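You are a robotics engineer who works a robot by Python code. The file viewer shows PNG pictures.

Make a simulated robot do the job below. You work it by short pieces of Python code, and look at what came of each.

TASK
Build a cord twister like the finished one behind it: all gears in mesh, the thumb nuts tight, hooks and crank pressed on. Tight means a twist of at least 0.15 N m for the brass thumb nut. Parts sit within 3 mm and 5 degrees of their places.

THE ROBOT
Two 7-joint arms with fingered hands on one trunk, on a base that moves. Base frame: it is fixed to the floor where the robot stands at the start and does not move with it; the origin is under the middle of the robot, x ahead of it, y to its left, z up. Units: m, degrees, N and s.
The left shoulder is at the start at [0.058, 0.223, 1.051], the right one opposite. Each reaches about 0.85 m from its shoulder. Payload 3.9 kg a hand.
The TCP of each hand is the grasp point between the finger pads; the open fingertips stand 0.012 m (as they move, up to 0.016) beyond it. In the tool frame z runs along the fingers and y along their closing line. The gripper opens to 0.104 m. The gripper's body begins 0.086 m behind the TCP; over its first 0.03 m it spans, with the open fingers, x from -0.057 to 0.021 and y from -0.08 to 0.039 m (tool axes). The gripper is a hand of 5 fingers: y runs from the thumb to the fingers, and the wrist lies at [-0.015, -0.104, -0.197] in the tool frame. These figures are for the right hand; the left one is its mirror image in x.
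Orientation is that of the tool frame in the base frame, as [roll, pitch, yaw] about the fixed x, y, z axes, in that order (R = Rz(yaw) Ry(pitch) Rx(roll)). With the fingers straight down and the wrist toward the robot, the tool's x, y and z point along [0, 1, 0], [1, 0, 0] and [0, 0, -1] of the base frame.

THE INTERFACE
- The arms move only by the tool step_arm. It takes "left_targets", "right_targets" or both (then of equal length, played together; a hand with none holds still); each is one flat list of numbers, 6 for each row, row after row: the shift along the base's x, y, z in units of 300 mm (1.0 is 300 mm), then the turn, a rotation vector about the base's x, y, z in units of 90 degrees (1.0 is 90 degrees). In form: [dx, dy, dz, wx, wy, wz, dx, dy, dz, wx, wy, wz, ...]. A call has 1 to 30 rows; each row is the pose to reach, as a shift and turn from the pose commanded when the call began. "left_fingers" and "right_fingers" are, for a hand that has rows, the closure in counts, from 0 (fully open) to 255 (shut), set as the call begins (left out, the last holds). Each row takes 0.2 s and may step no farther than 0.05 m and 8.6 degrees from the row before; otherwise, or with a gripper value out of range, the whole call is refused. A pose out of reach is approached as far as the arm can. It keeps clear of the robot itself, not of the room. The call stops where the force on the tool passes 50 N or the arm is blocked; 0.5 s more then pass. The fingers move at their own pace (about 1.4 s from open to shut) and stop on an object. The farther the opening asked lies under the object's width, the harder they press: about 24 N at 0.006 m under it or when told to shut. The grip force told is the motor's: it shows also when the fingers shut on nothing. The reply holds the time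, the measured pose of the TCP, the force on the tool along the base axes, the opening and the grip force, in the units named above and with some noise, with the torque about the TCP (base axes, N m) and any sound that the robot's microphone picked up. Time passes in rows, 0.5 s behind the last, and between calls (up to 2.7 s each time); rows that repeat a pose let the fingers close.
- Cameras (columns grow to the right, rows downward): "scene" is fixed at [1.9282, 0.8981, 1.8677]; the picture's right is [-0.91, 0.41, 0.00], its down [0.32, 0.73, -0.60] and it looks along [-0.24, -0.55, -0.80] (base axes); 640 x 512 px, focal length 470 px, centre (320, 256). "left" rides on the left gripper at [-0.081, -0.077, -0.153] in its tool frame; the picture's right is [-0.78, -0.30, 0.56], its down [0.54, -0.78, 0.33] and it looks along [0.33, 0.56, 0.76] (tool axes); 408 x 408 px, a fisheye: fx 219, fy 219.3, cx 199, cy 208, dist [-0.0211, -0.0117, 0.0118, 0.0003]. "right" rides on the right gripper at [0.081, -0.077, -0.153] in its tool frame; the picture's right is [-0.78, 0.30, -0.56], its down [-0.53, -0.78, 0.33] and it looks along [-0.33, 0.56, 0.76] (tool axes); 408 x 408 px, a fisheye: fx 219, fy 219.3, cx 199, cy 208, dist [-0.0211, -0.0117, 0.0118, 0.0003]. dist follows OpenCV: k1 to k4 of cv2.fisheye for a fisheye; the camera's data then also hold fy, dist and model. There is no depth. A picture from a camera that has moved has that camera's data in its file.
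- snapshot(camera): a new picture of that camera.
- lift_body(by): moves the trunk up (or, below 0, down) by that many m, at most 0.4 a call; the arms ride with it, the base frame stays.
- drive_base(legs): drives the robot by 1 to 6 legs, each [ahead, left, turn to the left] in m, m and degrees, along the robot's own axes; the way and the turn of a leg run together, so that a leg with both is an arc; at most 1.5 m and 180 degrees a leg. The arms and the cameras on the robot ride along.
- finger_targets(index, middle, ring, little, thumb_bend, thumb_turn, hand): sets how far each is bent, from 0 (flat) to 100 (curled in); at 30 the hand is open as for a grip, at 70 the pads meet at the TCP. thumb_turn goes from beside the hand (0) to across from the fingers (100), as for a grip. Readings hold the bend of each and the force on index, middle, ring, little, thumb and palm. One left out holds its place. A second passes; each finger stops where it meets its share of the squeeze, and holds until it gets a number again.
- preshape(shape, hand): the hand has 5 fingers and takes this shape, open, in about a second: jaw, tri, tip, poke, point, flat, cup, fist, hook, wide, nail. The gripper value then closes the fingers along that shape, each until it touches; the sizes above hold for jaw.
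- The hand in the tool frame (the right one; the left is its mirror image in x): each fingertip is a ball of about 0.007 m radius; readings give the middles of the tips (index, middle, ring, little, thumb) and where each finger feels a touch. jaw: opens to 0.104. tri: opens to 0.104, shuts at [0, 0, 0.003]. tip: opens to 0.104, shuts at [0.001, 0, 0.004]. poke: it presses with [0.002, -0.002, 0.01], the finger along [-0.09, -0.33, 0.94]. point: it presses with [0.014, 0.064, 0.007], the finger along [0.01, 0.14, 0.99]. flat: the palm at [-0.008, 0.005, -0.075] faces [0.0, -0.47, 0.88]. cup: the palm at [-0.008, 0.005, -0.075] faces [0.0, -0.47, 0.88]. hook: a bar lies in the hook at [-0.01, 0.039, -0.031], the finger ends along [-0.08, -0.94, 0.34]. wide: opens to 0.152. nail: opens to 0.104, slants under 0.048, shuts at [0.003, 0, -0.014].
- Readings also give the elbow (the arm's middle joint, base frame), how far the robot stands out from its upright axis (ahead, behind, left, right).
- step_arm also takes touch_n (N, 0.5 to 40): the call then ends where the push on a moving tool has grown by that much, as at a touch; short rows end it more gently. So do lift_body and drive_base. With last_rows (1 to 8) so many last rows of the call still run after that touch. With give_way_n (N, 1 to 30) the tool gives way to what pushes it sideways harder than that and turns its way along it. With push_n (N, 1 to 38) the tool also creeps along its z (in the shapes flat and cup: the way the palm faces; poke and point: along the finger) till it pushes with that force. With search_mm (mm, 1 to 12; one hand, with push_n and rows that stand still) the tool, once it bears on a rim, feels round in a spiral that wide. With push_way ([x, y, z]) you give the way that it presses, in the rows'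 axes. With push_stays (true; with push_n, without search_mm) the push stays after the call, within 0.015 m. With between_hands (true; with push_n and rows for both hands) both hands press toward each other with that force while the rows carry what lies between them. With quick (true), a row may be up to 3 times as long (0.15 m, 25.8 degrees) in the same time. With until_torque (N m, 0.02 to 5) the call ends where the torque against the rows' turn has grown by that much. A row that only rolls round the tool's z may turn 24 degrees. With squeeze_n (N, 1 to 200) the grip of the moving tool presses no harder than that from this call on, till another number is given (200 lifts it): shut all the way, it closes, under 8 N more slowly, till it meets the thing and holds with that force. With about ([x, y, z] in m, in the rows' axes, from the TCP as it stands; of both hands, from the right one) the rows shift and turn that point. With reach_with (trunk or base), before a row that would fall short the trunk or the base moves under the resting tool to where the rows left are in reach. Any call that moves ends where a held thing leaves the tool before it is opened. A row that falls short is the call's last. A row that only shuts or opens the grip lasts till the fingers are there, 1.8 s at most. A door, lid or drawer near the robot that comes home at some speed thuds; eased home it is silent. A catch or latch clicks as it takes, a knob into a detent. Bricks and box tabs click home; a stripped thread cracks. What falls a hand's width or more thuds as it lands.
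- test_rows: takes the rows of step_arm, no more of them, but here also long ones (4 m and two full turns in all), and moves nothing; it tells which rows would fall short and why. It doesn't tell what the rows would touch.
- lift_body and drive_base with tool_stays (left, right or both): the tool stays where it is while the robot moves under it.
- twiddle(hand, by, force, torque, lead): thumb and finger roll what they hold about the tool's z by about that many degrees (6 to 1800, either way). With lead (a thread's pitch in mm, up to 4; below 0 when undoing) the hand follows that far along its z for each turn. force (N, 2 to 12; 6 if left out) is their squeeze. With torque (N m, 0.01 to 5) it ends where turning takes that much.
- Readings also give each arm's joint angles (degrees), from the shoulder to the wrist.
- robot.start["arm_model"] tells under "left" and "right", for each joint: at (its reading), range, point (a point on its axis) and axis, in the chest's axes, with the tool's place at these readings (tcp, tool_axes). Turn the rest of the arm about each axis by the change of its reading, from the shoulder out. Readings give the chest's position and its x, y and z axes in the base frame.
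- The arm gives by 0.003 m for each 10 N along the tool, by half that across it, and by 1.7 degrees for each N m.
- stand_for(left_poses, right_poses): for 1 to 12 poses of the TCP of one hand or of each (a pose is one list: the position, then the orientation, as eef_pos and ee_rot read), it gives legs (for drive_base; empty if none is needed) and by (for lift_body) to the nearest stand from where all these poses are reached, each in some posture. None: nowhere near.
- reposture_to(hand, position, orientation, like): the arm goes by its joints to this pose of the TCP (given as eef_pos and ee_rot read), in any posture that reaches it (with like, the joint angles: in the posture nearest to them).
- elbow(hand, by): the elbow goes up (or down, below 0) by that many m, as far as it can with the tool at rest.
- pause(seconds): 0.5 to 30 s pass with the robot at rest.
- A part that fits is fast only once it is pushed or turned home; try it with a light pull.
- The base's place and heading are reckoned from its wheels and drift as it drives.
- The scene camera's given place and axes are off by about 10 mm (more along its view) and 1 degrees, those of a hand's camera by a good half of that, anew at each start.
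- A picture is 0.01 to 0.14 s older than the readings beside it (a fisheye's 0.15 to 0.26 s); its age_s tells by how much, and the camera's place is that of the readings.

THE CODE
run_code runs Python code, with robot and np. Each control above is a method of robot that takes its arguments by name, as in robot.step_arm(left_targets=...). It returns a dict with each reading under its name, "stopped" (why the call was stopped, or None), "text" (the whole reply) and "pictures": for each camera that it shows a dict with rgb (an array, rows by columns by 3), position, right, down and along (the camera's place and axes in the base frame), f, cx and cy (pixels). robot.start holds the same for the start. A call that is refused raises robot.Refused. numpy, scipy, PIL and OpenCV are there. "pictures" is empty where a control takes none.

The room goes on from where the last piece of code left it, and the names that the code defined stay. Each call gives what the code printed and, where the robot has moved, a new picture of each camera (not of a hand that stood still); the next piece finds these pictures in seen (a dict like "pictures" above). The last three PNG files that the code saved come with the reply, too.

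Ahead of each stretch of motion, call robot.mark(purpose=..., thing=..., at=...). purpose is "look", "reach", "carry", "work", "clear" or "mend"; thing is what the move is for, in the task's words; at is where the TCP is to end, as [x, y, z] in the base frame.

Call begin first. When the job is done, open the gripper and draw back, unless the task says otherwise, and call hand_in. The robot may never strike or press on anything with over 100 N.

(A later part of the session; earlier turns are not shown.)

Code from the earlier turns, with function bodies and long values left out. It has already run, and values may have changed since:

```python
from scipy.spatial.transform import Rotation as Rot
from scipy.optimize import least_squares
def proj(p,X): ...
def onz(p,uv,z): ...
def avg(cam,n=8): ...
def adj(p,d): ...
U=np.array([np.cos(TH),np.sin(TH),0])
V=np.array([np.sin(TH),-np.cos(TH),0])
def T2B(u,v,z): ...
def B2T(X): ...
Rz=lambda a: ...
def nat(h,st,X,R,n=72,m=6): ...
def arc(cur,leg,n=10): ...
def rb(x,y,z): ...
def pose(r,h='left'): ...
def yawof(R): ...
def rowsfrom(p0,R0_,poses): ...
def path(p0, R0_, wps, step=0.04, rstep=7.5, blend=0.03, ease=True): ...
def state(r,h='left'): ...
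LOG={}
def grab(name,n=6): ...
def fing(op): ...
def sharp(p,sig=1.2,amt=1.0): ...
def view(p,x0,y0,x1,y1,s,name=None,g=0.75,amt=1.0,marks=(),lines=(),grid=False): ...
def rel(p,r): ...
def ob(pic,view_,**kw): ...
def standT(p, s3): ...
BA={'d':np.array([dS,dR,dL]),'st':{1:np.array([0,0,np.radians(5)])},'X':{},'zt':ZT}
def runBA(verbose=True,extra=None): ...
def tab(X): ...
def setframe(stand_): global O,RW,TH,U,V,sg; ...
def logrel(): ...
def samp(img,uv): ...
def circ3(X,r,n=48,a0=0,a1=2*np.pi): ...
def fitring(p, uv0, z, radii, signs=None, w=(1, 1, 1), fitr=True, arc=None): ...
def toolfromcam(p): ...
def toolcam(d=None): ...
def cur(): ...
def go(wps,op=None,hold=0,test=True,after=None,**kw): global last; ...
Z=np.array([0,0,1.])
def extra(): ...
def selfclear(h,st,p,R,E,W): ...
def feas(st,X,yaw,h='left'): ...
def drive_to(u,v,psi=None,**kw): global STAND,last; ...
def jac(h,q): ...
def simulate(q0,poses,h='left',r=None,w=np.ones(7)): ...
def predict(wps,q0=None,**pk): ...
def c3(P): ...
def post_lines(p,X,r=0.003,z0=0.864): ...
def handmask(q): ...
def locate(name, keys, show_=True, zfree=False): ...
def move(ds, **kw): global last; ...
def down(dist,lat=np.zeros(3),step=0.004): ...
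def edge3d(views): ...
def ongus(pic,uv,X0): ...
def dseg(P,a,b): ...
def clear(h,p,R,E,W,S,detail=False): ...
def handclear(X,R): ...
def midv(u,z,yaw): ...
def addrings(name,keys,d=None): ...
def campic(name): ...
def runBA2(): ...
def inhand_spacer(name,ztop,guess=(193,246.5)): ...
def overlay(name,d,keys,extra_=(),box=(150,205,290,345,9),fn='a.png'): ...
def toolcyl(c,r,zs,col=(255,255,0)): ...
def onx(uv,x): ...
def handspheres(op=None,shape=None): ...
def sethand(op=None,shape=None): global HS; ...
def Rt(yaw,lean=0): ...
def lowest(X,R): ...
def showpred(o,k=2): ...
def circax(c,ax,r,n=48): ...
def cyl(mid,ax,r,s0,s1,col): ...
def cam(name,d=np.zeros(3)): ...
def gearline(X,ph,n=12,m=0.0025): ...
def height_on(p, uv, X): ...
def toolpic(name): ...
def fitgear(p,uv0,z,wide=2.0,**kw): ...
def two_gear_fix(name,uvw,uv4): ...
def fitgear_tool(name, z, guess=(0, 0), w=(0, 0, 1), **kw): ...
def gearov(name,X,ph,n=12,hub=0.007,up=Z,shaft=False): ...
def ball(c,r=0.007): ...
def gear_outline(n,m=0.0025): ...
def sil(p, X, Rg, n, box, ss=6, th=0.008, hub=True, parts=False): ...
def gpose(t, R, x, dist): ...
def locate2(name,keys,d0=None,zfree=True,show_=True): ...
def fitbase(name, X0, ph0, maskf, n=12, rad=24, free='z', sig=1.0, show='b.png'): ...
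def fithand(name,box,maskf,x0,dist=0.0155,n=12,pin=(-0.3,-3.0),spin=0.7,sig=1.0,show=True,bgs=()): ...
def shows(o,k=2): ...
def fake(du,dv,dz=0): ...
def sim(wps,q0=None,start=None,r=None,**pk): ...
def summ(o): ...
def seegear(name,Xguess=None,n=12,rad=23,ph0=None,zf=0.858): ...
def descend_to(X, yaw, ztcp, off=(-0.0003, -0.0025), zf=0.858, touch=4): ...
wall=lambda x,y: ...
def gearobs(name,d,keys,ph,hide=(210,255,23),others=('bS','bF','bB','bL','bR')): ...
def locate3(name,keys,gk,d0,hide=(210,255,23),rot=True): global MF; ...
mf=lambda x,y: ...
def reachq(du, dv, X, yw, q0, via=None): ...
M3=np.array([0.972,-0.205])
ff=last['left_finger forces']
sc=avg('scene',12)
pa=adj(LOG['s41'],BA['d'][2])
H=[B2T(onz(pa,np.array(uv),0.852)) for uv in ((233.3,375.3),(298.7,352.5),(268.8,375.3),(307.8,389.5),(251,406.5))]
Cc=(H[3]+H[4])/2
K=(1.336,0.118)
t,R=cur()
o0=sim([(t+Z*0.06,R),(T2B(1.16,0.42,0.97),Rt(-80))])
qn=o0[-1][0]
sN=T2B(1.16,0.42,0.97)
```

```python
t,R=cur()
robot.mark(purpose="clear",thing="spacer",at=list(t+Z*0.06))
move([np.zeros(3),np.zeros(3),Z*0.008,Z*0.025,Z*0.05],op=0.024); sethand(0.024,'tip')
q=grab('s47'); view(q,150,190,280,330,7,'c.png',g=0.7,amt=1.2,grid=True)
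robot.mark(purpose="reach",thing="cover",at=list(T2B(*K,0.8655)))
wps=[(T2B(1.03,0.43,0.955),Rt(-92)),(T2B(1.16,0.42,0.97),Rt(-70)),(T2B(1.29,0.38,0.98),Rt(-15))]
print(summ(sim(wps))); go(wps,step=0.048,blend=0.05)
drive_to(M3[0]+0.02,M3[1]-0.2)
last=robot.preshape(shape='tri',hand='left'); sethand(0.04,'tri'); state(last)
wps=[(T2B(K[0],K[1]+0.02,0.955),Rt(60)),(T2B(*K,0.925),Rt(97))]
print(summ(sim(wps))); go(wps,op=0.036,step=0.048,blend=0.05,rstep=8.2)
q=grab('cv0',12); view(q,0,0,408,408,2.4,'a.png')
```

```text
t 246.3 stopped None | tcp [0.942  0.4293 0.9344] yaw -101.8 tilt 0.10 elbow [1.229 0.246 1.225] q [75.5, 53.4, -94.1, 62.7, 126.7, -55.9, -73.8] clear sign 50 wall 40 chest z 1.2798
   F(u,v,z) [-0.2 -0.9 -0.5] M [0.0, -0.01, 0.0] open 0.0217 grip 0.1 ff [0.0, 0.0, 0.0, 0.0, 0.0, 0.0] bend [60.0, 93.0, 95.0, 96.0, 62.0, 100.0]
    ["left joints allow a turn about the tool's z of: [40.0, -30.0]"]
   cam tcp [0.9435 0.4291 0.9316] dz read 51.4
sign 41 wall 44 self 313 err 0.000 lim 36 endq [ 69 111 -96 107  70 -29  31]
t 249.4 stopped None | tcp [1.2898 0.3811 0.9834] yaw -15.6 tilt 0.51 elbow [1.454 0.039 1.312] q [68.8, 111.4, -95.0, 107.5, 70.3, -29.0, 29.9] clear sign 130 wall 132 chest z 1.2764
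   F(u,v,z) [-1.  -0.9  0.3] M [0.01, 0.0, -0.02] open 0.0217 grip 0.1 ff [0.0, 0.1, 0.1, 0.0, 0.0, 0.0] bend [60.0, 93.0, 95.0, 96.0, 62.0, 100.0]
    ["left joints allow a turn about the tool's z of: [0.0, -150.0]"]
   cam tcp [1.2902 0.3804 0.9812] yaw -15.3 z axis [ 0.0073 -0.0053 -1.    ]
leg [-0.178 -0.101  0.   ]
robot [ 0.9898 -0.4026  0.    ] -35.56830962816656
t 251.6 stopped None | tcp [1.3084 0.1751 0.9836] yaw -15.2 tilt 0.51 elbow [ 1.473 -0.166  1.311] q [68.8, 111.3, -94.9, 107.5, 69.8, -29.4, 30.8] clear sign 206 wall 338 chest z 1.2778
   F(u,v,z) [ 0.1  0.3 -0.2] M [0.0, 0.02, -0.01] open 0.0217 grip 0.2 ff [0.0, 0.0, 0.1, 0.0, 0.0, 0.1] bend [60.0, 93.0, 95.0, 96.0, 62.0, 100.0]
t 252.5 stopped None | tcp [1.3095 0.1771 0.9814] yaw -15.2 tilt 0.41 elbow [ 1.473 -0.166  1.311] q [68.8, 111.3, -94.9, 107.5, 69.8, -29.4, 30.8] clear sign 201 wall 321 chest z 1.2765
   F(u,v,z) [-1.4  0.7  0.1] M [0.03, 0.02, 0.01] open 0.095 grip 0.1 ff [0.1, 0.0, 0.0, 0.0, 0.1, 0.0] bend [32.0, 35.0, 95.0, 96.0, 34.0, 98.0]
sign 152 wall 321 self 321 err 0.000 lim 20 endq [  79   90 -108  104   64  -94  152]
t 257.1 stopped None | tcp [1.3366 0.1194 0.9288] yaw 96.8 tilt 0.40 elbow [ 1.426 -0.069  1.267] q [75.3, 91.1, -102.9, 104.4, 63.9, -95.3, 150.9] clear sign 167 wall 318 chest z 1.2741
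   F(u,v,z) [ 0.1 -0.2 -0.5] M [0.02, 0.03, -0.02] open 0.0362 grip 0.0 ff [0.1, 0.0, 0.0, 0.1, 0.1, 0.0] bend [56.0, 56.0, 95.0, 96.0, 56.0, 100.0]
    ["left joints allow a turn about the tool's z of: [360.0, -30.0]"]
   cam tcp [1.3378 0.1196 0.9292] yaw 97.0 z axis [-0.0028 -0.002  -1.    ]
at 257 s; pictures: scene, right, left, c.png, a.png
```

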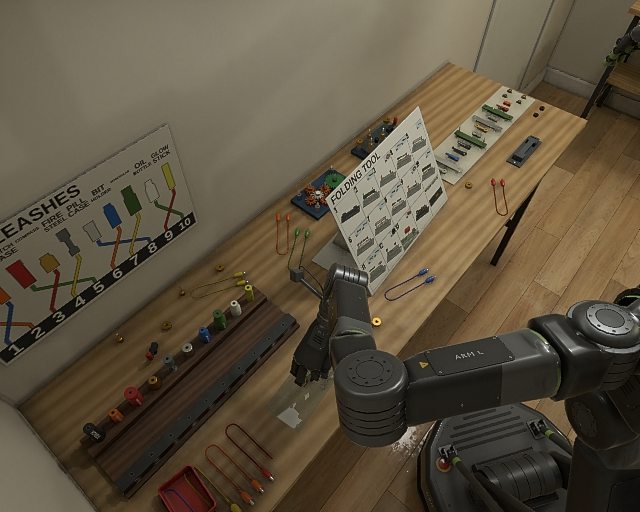

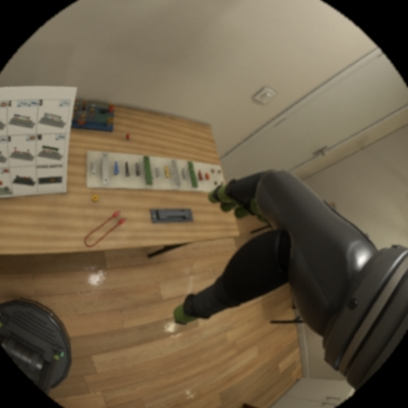

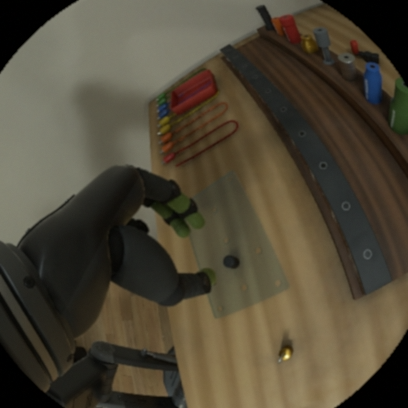

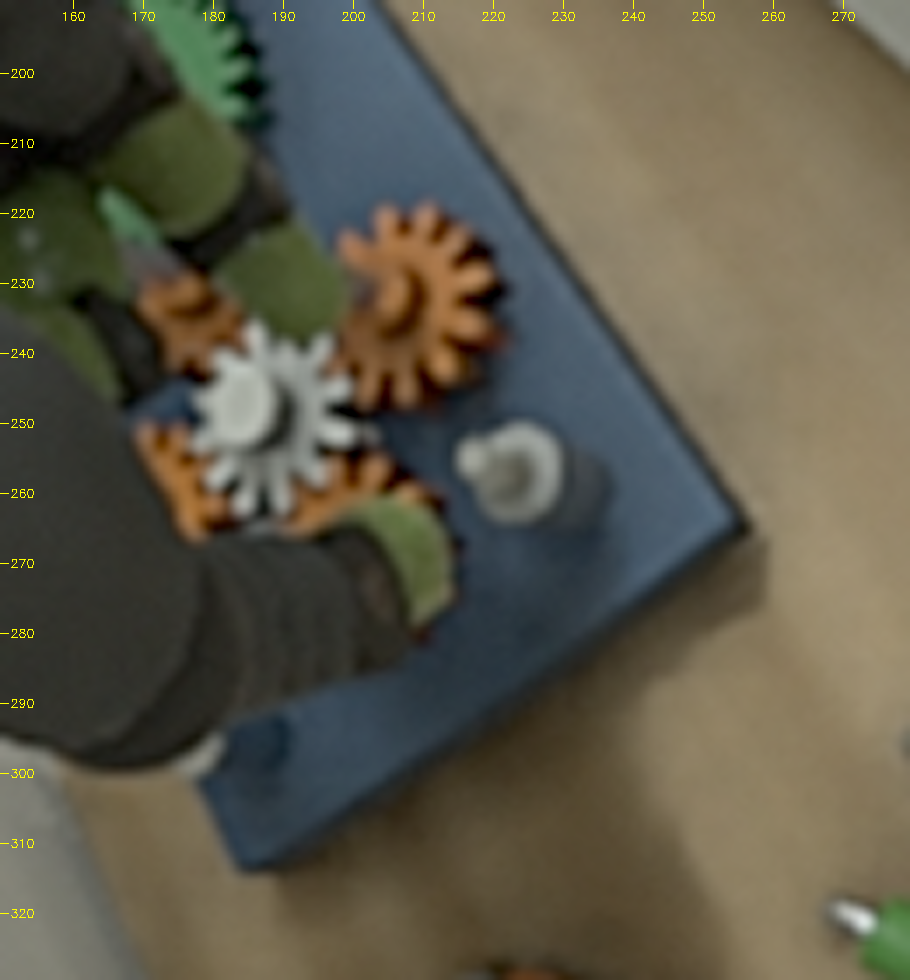

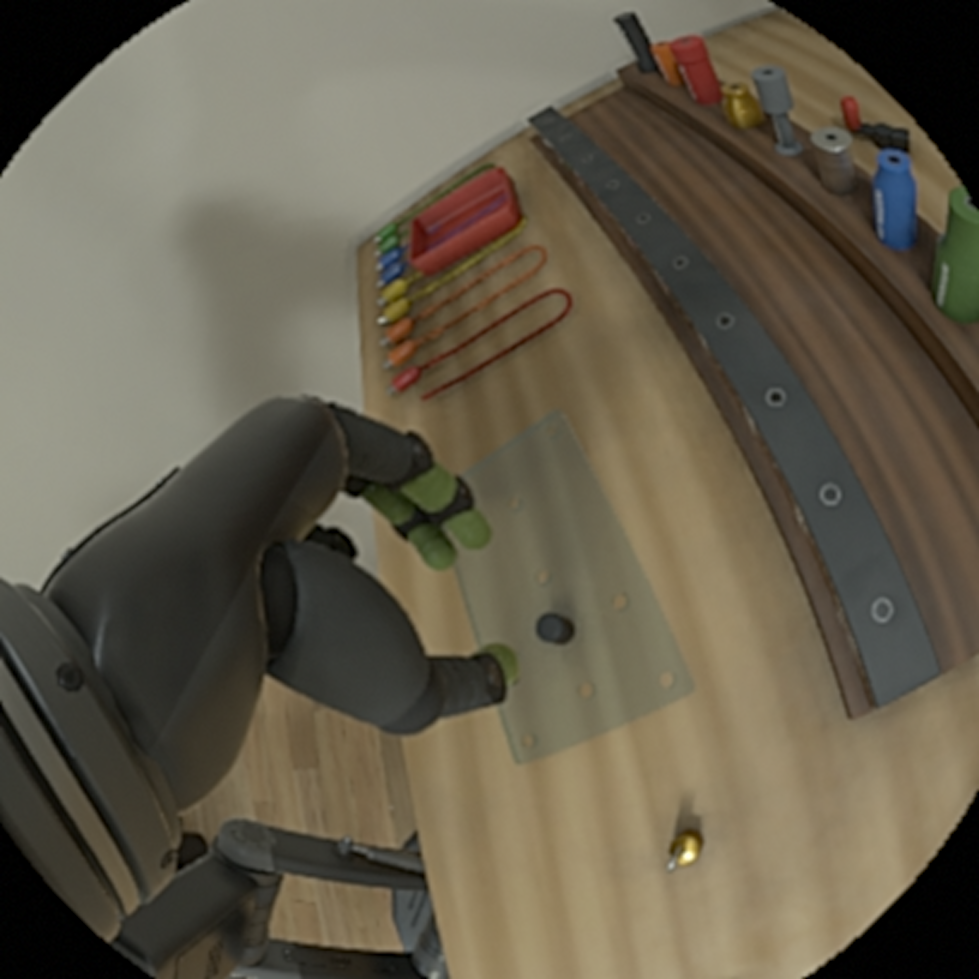

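```python
CH={'L':(-0.0304,0),'R':(0.0304,0),'B':(0,-0.0304),'F':(0,0.0304),'G':(0.0757,0),'pBL':(-0.042,-0.036),'pFL':(-0.042,0.036),'pBR':(0.102,-0.036),'pFR':(0.102,0.036)}
# cover axes: a toward the green end, b = Z x a ; placed: a=-U, b=-V
CO=np.array([(-0.052,-0.046),(0.112,-0.046),(0.112,0.046),(-0.052,0.046)])
def cpose(X,ang,tilt=(0,0)):
    Rc=RW0@Rz(np.radians(ang))@Rot.from_rotvec(np.radians([tilt[0],tilt[1],0])).as_matrix(); return X,Rc
RW0=np.stack([V,U,Z],1)
def cpts(P,ab,h=0): ab=np.atleast_2d(ab); return P[0]+np.c_[ab,np.full(len(ab),h)]@P[1].T
def clines(p,P,knob=True,th=0.004):
    L=[proj(p,cpts(P,np.concatenate([CO[i]+(CO[(i+1)%4]-CO[i])*np.linspace(0,1,12)[:,None] for i in range(4)])))]
    a=np.linspace(0,2*np.pi,24); C=np.c_[np.cos(a),np.sin(a)]
    for k,c in CH.items(): L+=[proj(p,cpts(P,np.array(c)+0.0036*C))]
    if knob: L+=[(proj(p,cpts(P,0.007*C,h)),(255,255,0)) for h in (0,0.014)]
    return L
q=LOG['cv0']; pa=adj(q,BA['d'][2]); t,R=toolfromcam(q)
view(q,190,160,310,330,6,'a.png',g=0.7,amt=2.0,grid=True)
P=cpose(T2B(1.336,0.118,0.854),96)
view(q,190,160,310,330,6,'b.png',g=0.7,amt=2.0,grid=True,lines=clines(pa,P))
```

```text
at 257 s; pictures: a.png, b.png
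```

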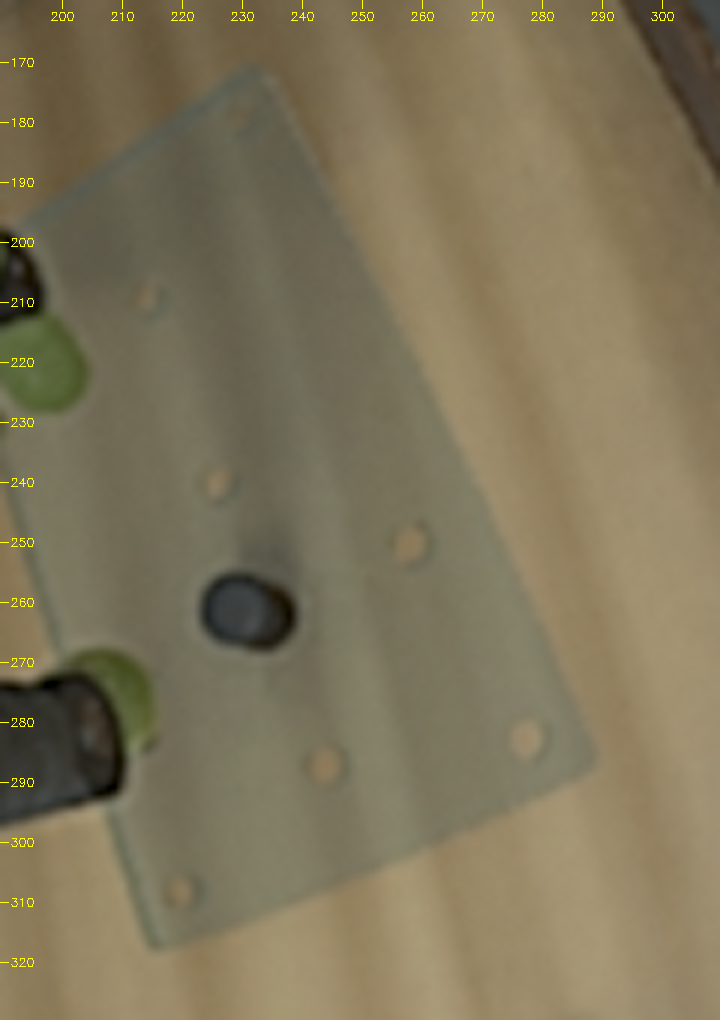

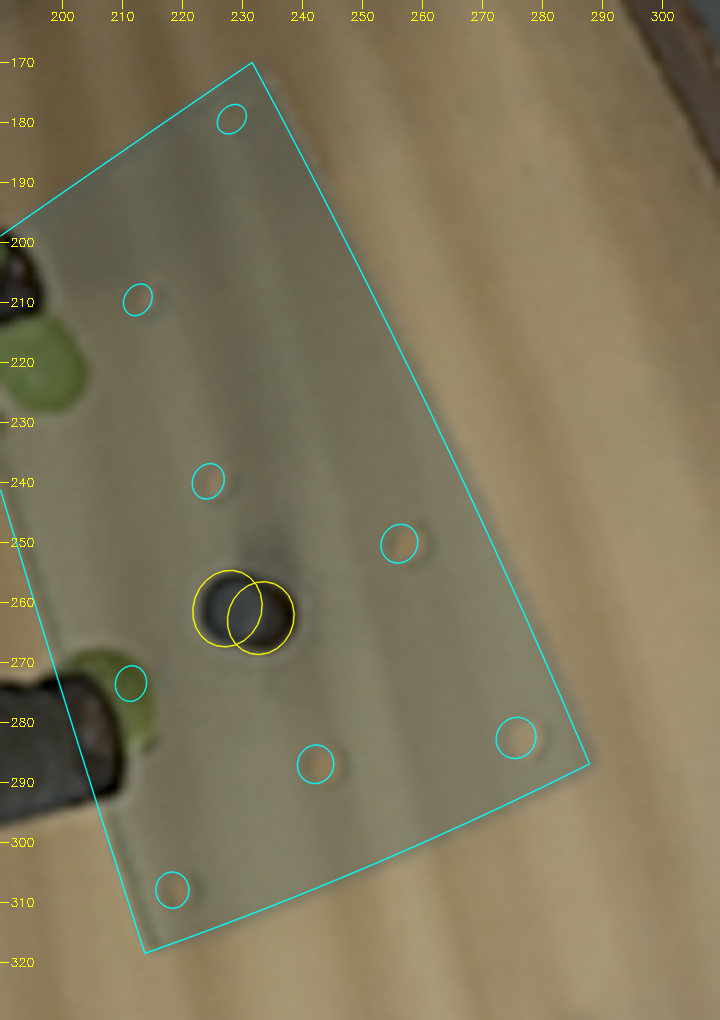

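```python
def fitcover(pa,obs,P0,free_tilt=False,zsig=0.0005,h=-0.002,extra=None):
    X0,ang0=P0
    def mk(x): return cpose(X0+x[:3],ang0+x[3],x[4:6])
    def res(x):
        P=mk(x); r=[(proj(pa,cpts(P,CH[k] if isinstance(k,str) else k[:2],h if isinstance(k,str) else k[2]))[0]-uv)/0.3 for k,uv in obs]
        return np.r_[np.concatenate(r),x[2]/zsig,x[4:6]/(5 if free_tilt else 0.01),[] if extra is None else extra(P)]
    s=least_squares(res,np.zeros(6),x_scale=[1e-3]*3+[1]*3,loss='soft_l1'); P=mk(s.x)
    print('cover',B2T(P[0]),'ang %.2f'%(ang0+s.x[3]),'tilt',np.round(s.x[4:],2),'res',np.round(res(s.x)[:2*len(obs)]*0.3,1)); return P,ang0+s.x[3]
obs=[('G',(214.2,209.3)),('R',(226,240.1)),('B',(257.8,250.2)),('L',(243.7,287.3)),('pBL',(277.4,283)),('pFL',(219.7,308.3)),('pBR',(229.5,178.3))]
P,ang=fitcover(pa,obs,(T2B(1.336,0.118,0.854),96),zsig=0.002)
print('knob in tool',np.round(R.T@(P[0]-t)*1e3,1))
Xk=P[0].copy(); yk=ang+0.9
descend_to(Xk,yk,0.868,off=(0.0,0.0),zf=0.854,touch=3)
q=grab('cv1',10); pa=adj(q,BA['d'][2]); t,R=toolfromcam(q)
view(q,160,130,310,340,4.7,'a.png',g=0.7,amt=2.0,grid=True,lines=clines(pa,P))
view(q,170,215,250,295,12,'b.png',g=0.6,amt=1.2,grid=True,lines=toolcyl((0,0),0.007,[0.014,0.001]))
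```

```text
cover [1.3349 0.1201 0.8564] ang 95.81 tilt [-0. -0.] res [-0.2 -0.  -0.2 -0.3  0.1  0.1  0.1 -0.   0.  -0.1 -0.1 -0.   0.3  0.7]
knob in tool [-0.4 -2.8 72.8]
t 260.0 stopped None | tcp [1.332  0.1206 0.8705] yaw 96.8 tilt 0.32 elbow [ 1.403 -0.044  1.253] q [70.0, 84.5, -108.5, 97.8, 63.4, -85.5, 155.6] clear sign 145 wall 317 chest z 1.279
   F(u,v,z) [-0.9 -0.4 -0.2] M [0.02, 0.01, 0.01] open 0.0362 grip 0.1 ff [0.0, 0.1, 0.0, 0.1, 0.0, 0.1] bend [56.0, 56.0, 95.0, 96.0, 56.0, 100.0]
    ["left joints allow a turn about the tool's z of: [360.0, -30.0]"]
   cam tcp [1.3342 0.1199 0.8705] dz read -58.3
at 260 s; pictures: scene, left, a.png, b.png
```

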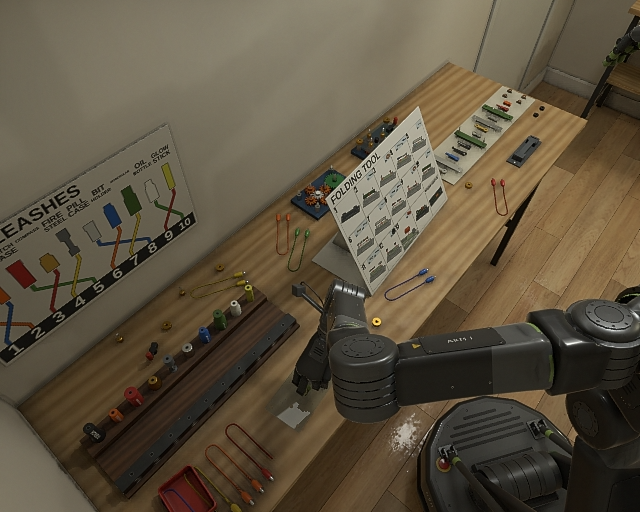

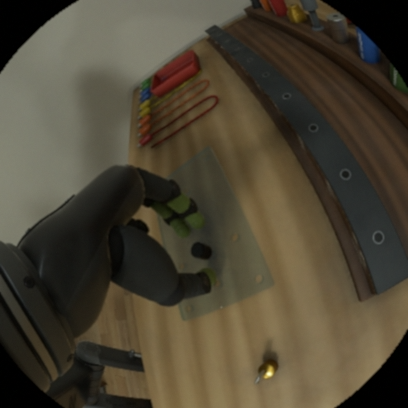

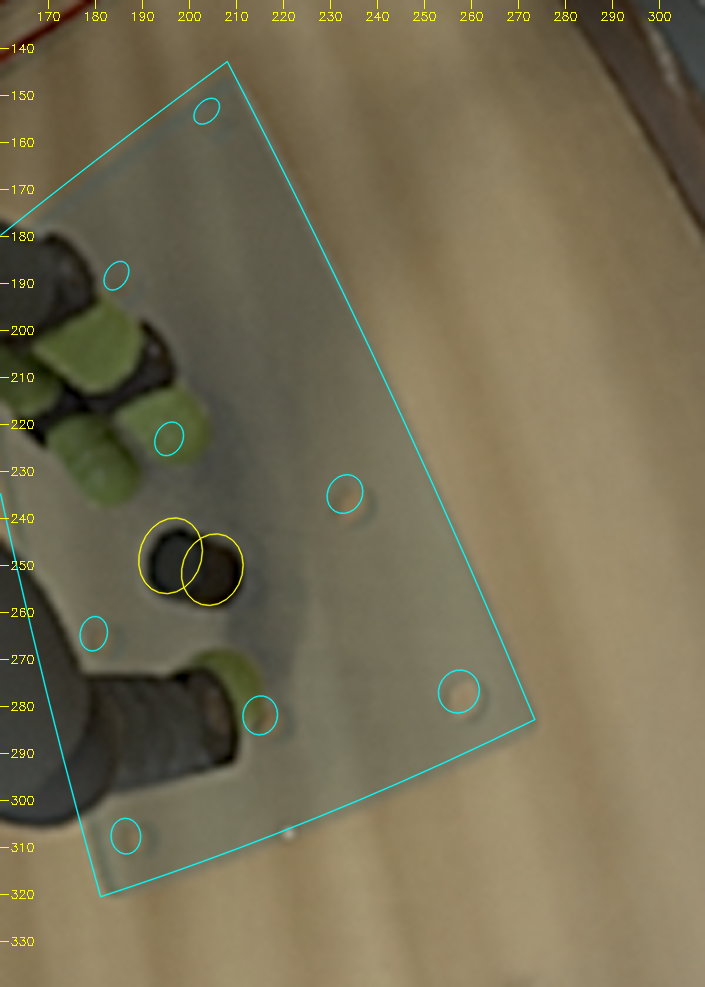

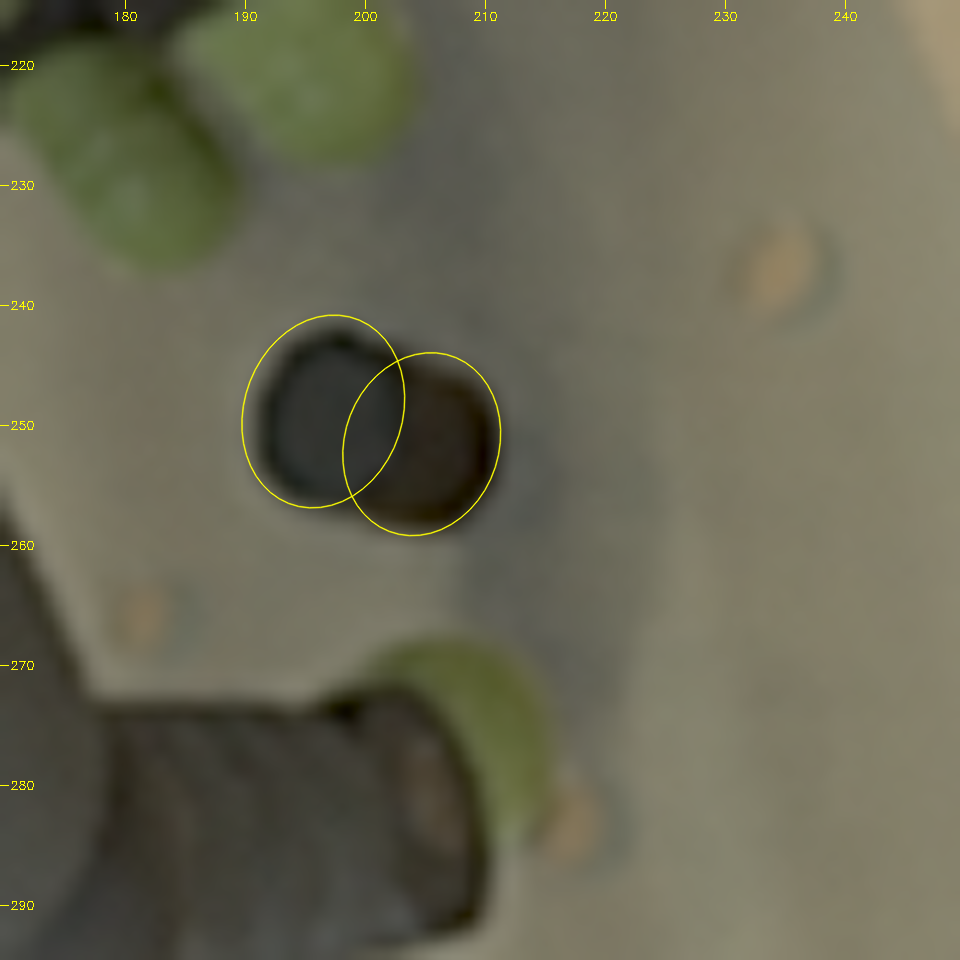

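```python
t,R=cur()
lat=R@np.array([0.0004,0.0002,0]); lat[2]=0
move(down(0.007,lat,0.002),touch_n=2)
q=grab('cv2',8); pa=adj(q,BA['d'][2]); t,R=toolfromcam(q)
view(q,170,215,250,295,12,'b.png',g=0.6,amt=1.2,grid=True,lines=toolcyl((0,0),0.0065,[0.0113,-0.0007]))
print(last['left_fingertips'])
```

```text
t 261.4 stopped stopped in row 4 (left hand): the force on the tool changed by as much as was asked; the commanded pose now lies on the row's line, as far along as the tool got | tcp [1.3323 0.1198 0.8682] yaw 96.8 tilt 0.41 elbow [ 1.403 -0.041  1.256] q [69.6, 84.3, -108.5, 97.6, 63.4, -85.1, 155.9] clear sign 145 wall 318 chest z 1.279
   F(u,v,z) [-0.3  0.3 -0.2] M [0.01, -0.01, 0.01] open 0.0362 grip 0.0 ff [0.1, 0.0, 0.0, 0.0, 0.0, 0.1] bend [56.0, 56.0, 95.0, 96.0, 56.0, 100.0]
    ["left joints allow a turn about the tool's z of: [360.0, -30.0]", "stopped in row 4 (left hand): the force on the tool changed by as much as was asked; the commanded pose now lies on the row's line, as far along as the tool got"]
   cam tcp [1.3359 0.1199 0.8671] dz read -2.3
[[-0.0079, 0.0252, 0.0036], [0.0088, 0.0244, 0.0039], [0.0247, -0.0068, -0.0549], [0.0359, -0.0082, -0.062], [-0.0003, -0.0258, 0.0029]]
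at 261 s; pictures: scene, b.png
```

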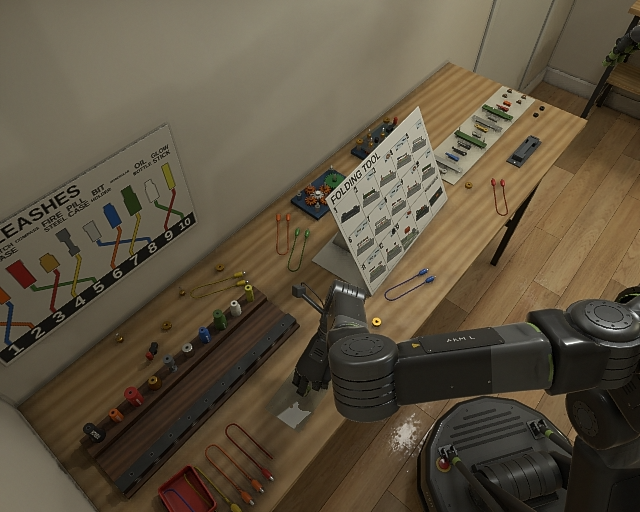

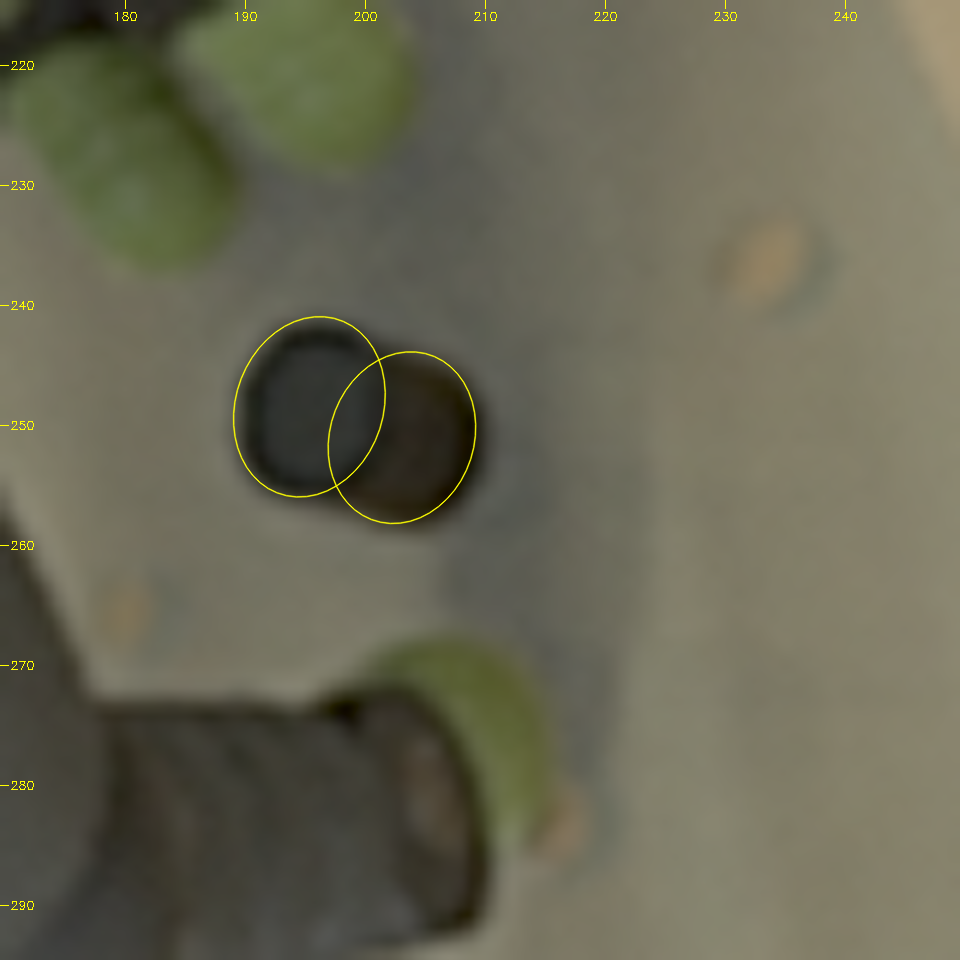

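```python
move([-Z*0.0012])
last=robot.step_arm(left_targets=[0.0]*6,left_fingers=255,squeeze_n=14); state(last); print(last['left_fingertips'])
q=grab('cv3',8)
ff=last['left_finger forces']; assert ff[4]>5 and ff[0]+ff[1]>5
t,R=cur()
robot.mark(purpose="carry",thing="cover",at=list(T2B(0.904,0.4617,0.90)))
move([Z*0.003,Z*0.009,Z*0.02,Z*0.035,Z*0.05,Z*0.05])
q=grab('cv4',10); pa=adj(q,BA['d'][2]); t,R=toolfromcam(q)
P=cpose(t+R@np.array([0,0,0.0113]),yawof(R)-0.9)
view(q,150,120,300,340,4.5,'a.png',g=0.7,amt=2.0,grid=True,lines=clines(pa,P))
view(q,150,120,300,340,4.5,'b.png',g=0.7,amt=2.0,grid=True)
```

```text
t 262.2 stopped None | tcp [1.3338 0.1199 0.8673] yaw 96.8 tilt 0.32 elbow [ 1.399 -0.046  1.256] q [69.4, 84.2, -108.6, 97.5, 63.3, -84.9, 155.9] clear sign 145 wall 318 chest z 1.279
   F(u,v,z) [-0.6 -0.7  1.3] M [-0.04, -0.04, -0.02] open 0.0362 grip 0.1 ff [0.9, 0.1, 0.0, 0.0, 0.0, 0.0] bend [57.0, 56.0, 95.0, 96.0, 56.0, 100.0]
    ["left joints allow a turn about the tool's z of: [360.0, -30.0]", 'left_touch: [[-0.012, 0.0248, 0.0115], -, -, -, -]']
   cam tcp [1.3344 0.1193 0.8657] dz read -0.9
t 263.1 stopped None | tcp [1.3324 0.12   0.8677] yaw 96.8 tilt 0.32 elbow [ 1.399 -0.046  1.256] q [69.4, 84.2, -108.5, 97.7, 63.4, -84.8, 156.0] clear sign 145 wall 318 chest z 1.2791
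   F(u,v,z) [-1.7  1.3  4.3] M [-0.05, 0.09, -0.02] open 0.0178 grip 0.0 ff [0.0, 0.1, 0.0, 0.0, 4.7, 0.1] bend [64.0, 65.0, 95.0, 96.0, 62.0, 100.0]
    ["left joints allow a turn about the tool's z of: [360.0, -30.0]", 'left_mean force: [-0.05, -0.35, 3.15]', 'left_touch: [-, -, -, -, [-0.0049, -0.023, 0.0115]]']
[[-0.0081, 0.0132, 0.0047], [0.0097, 0.014, 0.0038], [0.0247, -0.0068, -0.0549], [0.0359, -0.0082, -0.062], [0.0002, -0.0189, 0.0031]]
Traceback (most recent call last):
  File "code157", line 4, in <module>
    ff=last['left_finger forces']; assert ff[4]>5 and ff[0]+ff[1]>5
                                          ^^^^^^^^^^^^^^^^^^^^^^^^^
AssertionError
at 263 s; pictures: scene, left
```

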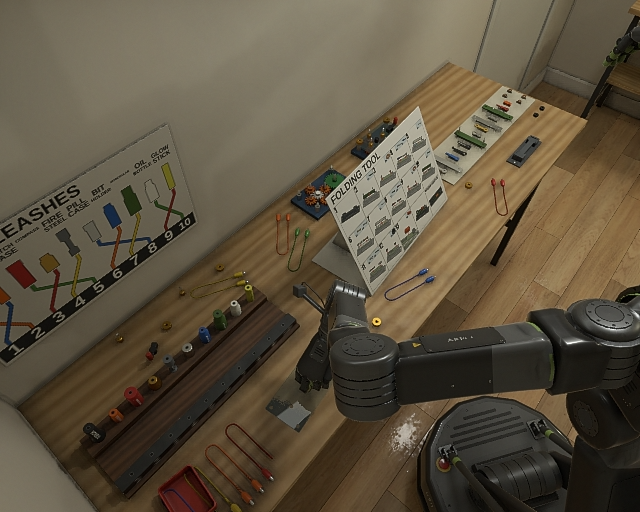

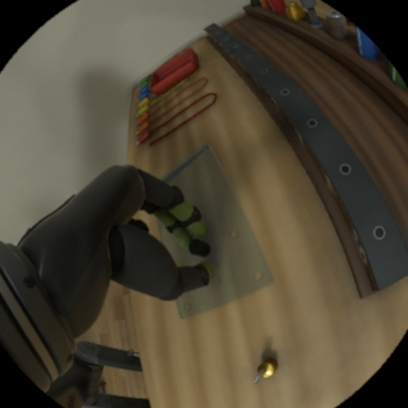

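```python
view(LOG['cv3'],170,215,250,295,12,'c.png',g=0.6,amt=1.2,grid=True,lines=toolcyl((0,0),0.0065,[0.0113,-0.0007]))
move([Z*0.0015]*4,op=0.0,squeeze_n=14); print(last['left_fingertips'])
q=grab('cv3b',8)
view(q,170,215,250,295,12,'b.png',g=0.6,amt=1.2,grid=True,lines=toolcyl((0,0),0.0065,[0.0113,-0.0007]))
```

```text
t 264.5 stopped None | tcp [1.333  0.119  0.8669] yaw 96.8 tilt 0.41 elbow [ 1.399 -0.046  1.256] q [69.4, 84.2, -108.5, 97.6, 63.3, -85.0, 155.9] clear sign 145 wall 319 chest z 1.2786
   F(u,v,z) [ 0.1 -0.6  0.5] M [0.0, -0.05, 0.0] open 0.0038 grip 13.4 ff [10.6, 7.2, 0.0, 0.0, 12.6, 0.0] bend [68.0, 70.0, 99.0, 100.0, 67.0, 100.0]
    ["left joints allow a turn about the tool's z of: [360.0, -30.0]", 'left_mean force: [-0.4, 0.2, 0.22]', 'left_touch: [[-0.0066, 0.0063, 0.0054], [0.0039, 0.0029, 0.0061], -, -, [-0.0022, -0.0062, 0.003]]']
   cam tcp [1.3351 0.1183 0.866 ] dz read -0.8
[[-0.0098, 0.0087, 0.0046], [0.008, 0.0067, 0.0031], [0.0245, -0.0073, -0.0619], [0.0365, -0.007, -0.0671], [0.0008, -0.0113, 0.0026]]
at 265 s; pictures: scene, left, c.png, b.png
```

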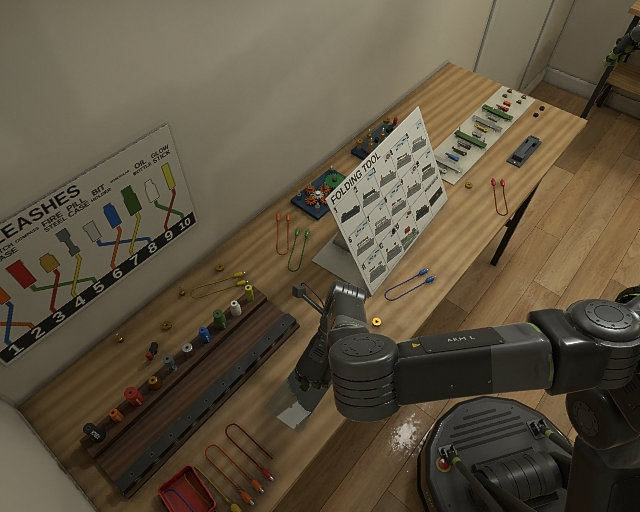

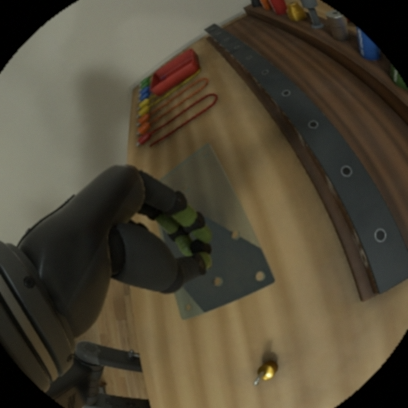

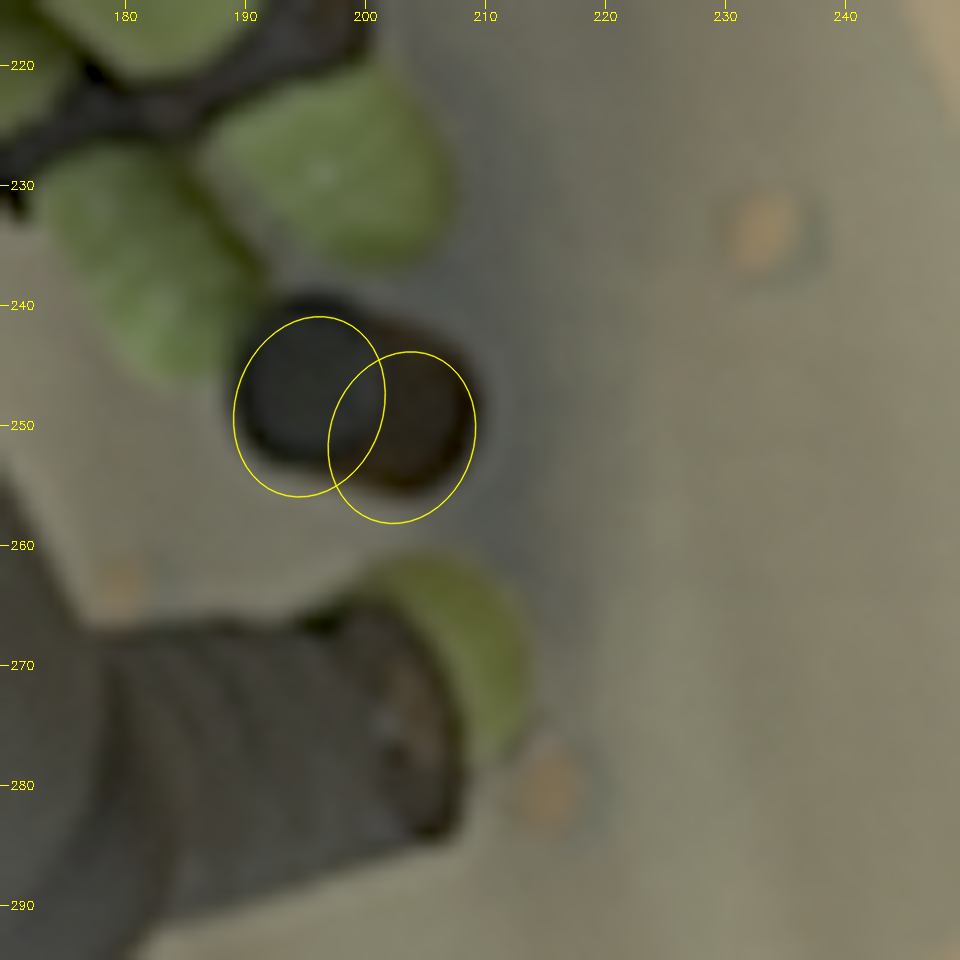

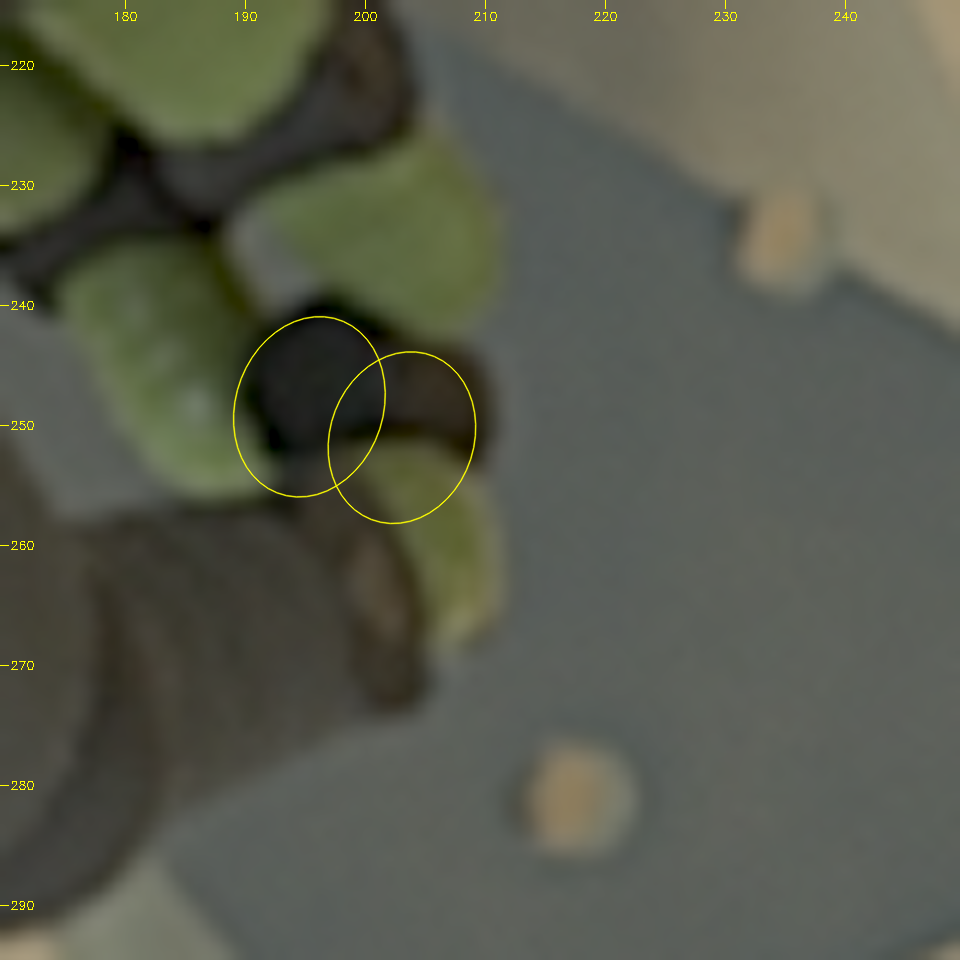

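```python
t,R=cur()
robot.mark(purpose="carry",thing="cover",at=list(T2B(0.904,0.4617,0.90)))
move([Z*0.003,Z*0.009,Z*0.02,Z*0.035,Z*0.05,Z*0.06]); print(last['left_fingertips'])
q=grab('cv4',10); pa=adj(q,BA['d'][2]); t,R=toolfromcam(q)
P=cpose(t+R@np.array([-0.0015,0.001,0.0118]),yawof(R)-0.9)
view(q,150,120,300,340,4.5,'a.png',g=0.7,amt=2.0,grid=True,lines=clines(pa,P))
view(q,150,120,300,340,4.5,'b.png',g=0.7,amt=2.0,grid=True)
```

```text
t 266.1 stopped None | tcp [1.3338 0.1181 0.9287] yaw 96.8 tilt 0.32 elbow [ 1.423 -0.067  1.272] q [73.8, 90.4, -102.5, 104.2, 63.9, -94.4, 151.8] clear sign 166 wall 320 chest z 1.2786
   F(u,v,z) [ 0.1  0.5 -0.5] M [-0.01, 0.03, 0.0] open 0.0021 grip 14.1 ff [9.3, 6.0, 0.1, 0.0, 14.8, 0.0] bend [66.0, 70.0, 100.0, 100.0, 68.0, 100.0]
    ["left joints allow a turn about the tool's z of: [360.0, -30.0]", 'left_touch: [[-0.007, 0.0059, 0.0042], [0.0053, 0.0031, 0.0042], -, -, [-0.0026, -0.0074, 0.0037]]']
   cam tcp [1.3348 0.1194 0.9272] dz read 61.8
[[-0.0088, 0.0097, 0.0048], [0.0092, 0.0064, 0.0028], [0.0252, -0.0049, -0.0648], [0.0372, -0.0063, -0.0702], [0.0008, -0.0113, 0.0026]]
at 266 s; pictures: scene, left, a.png, b.png
```

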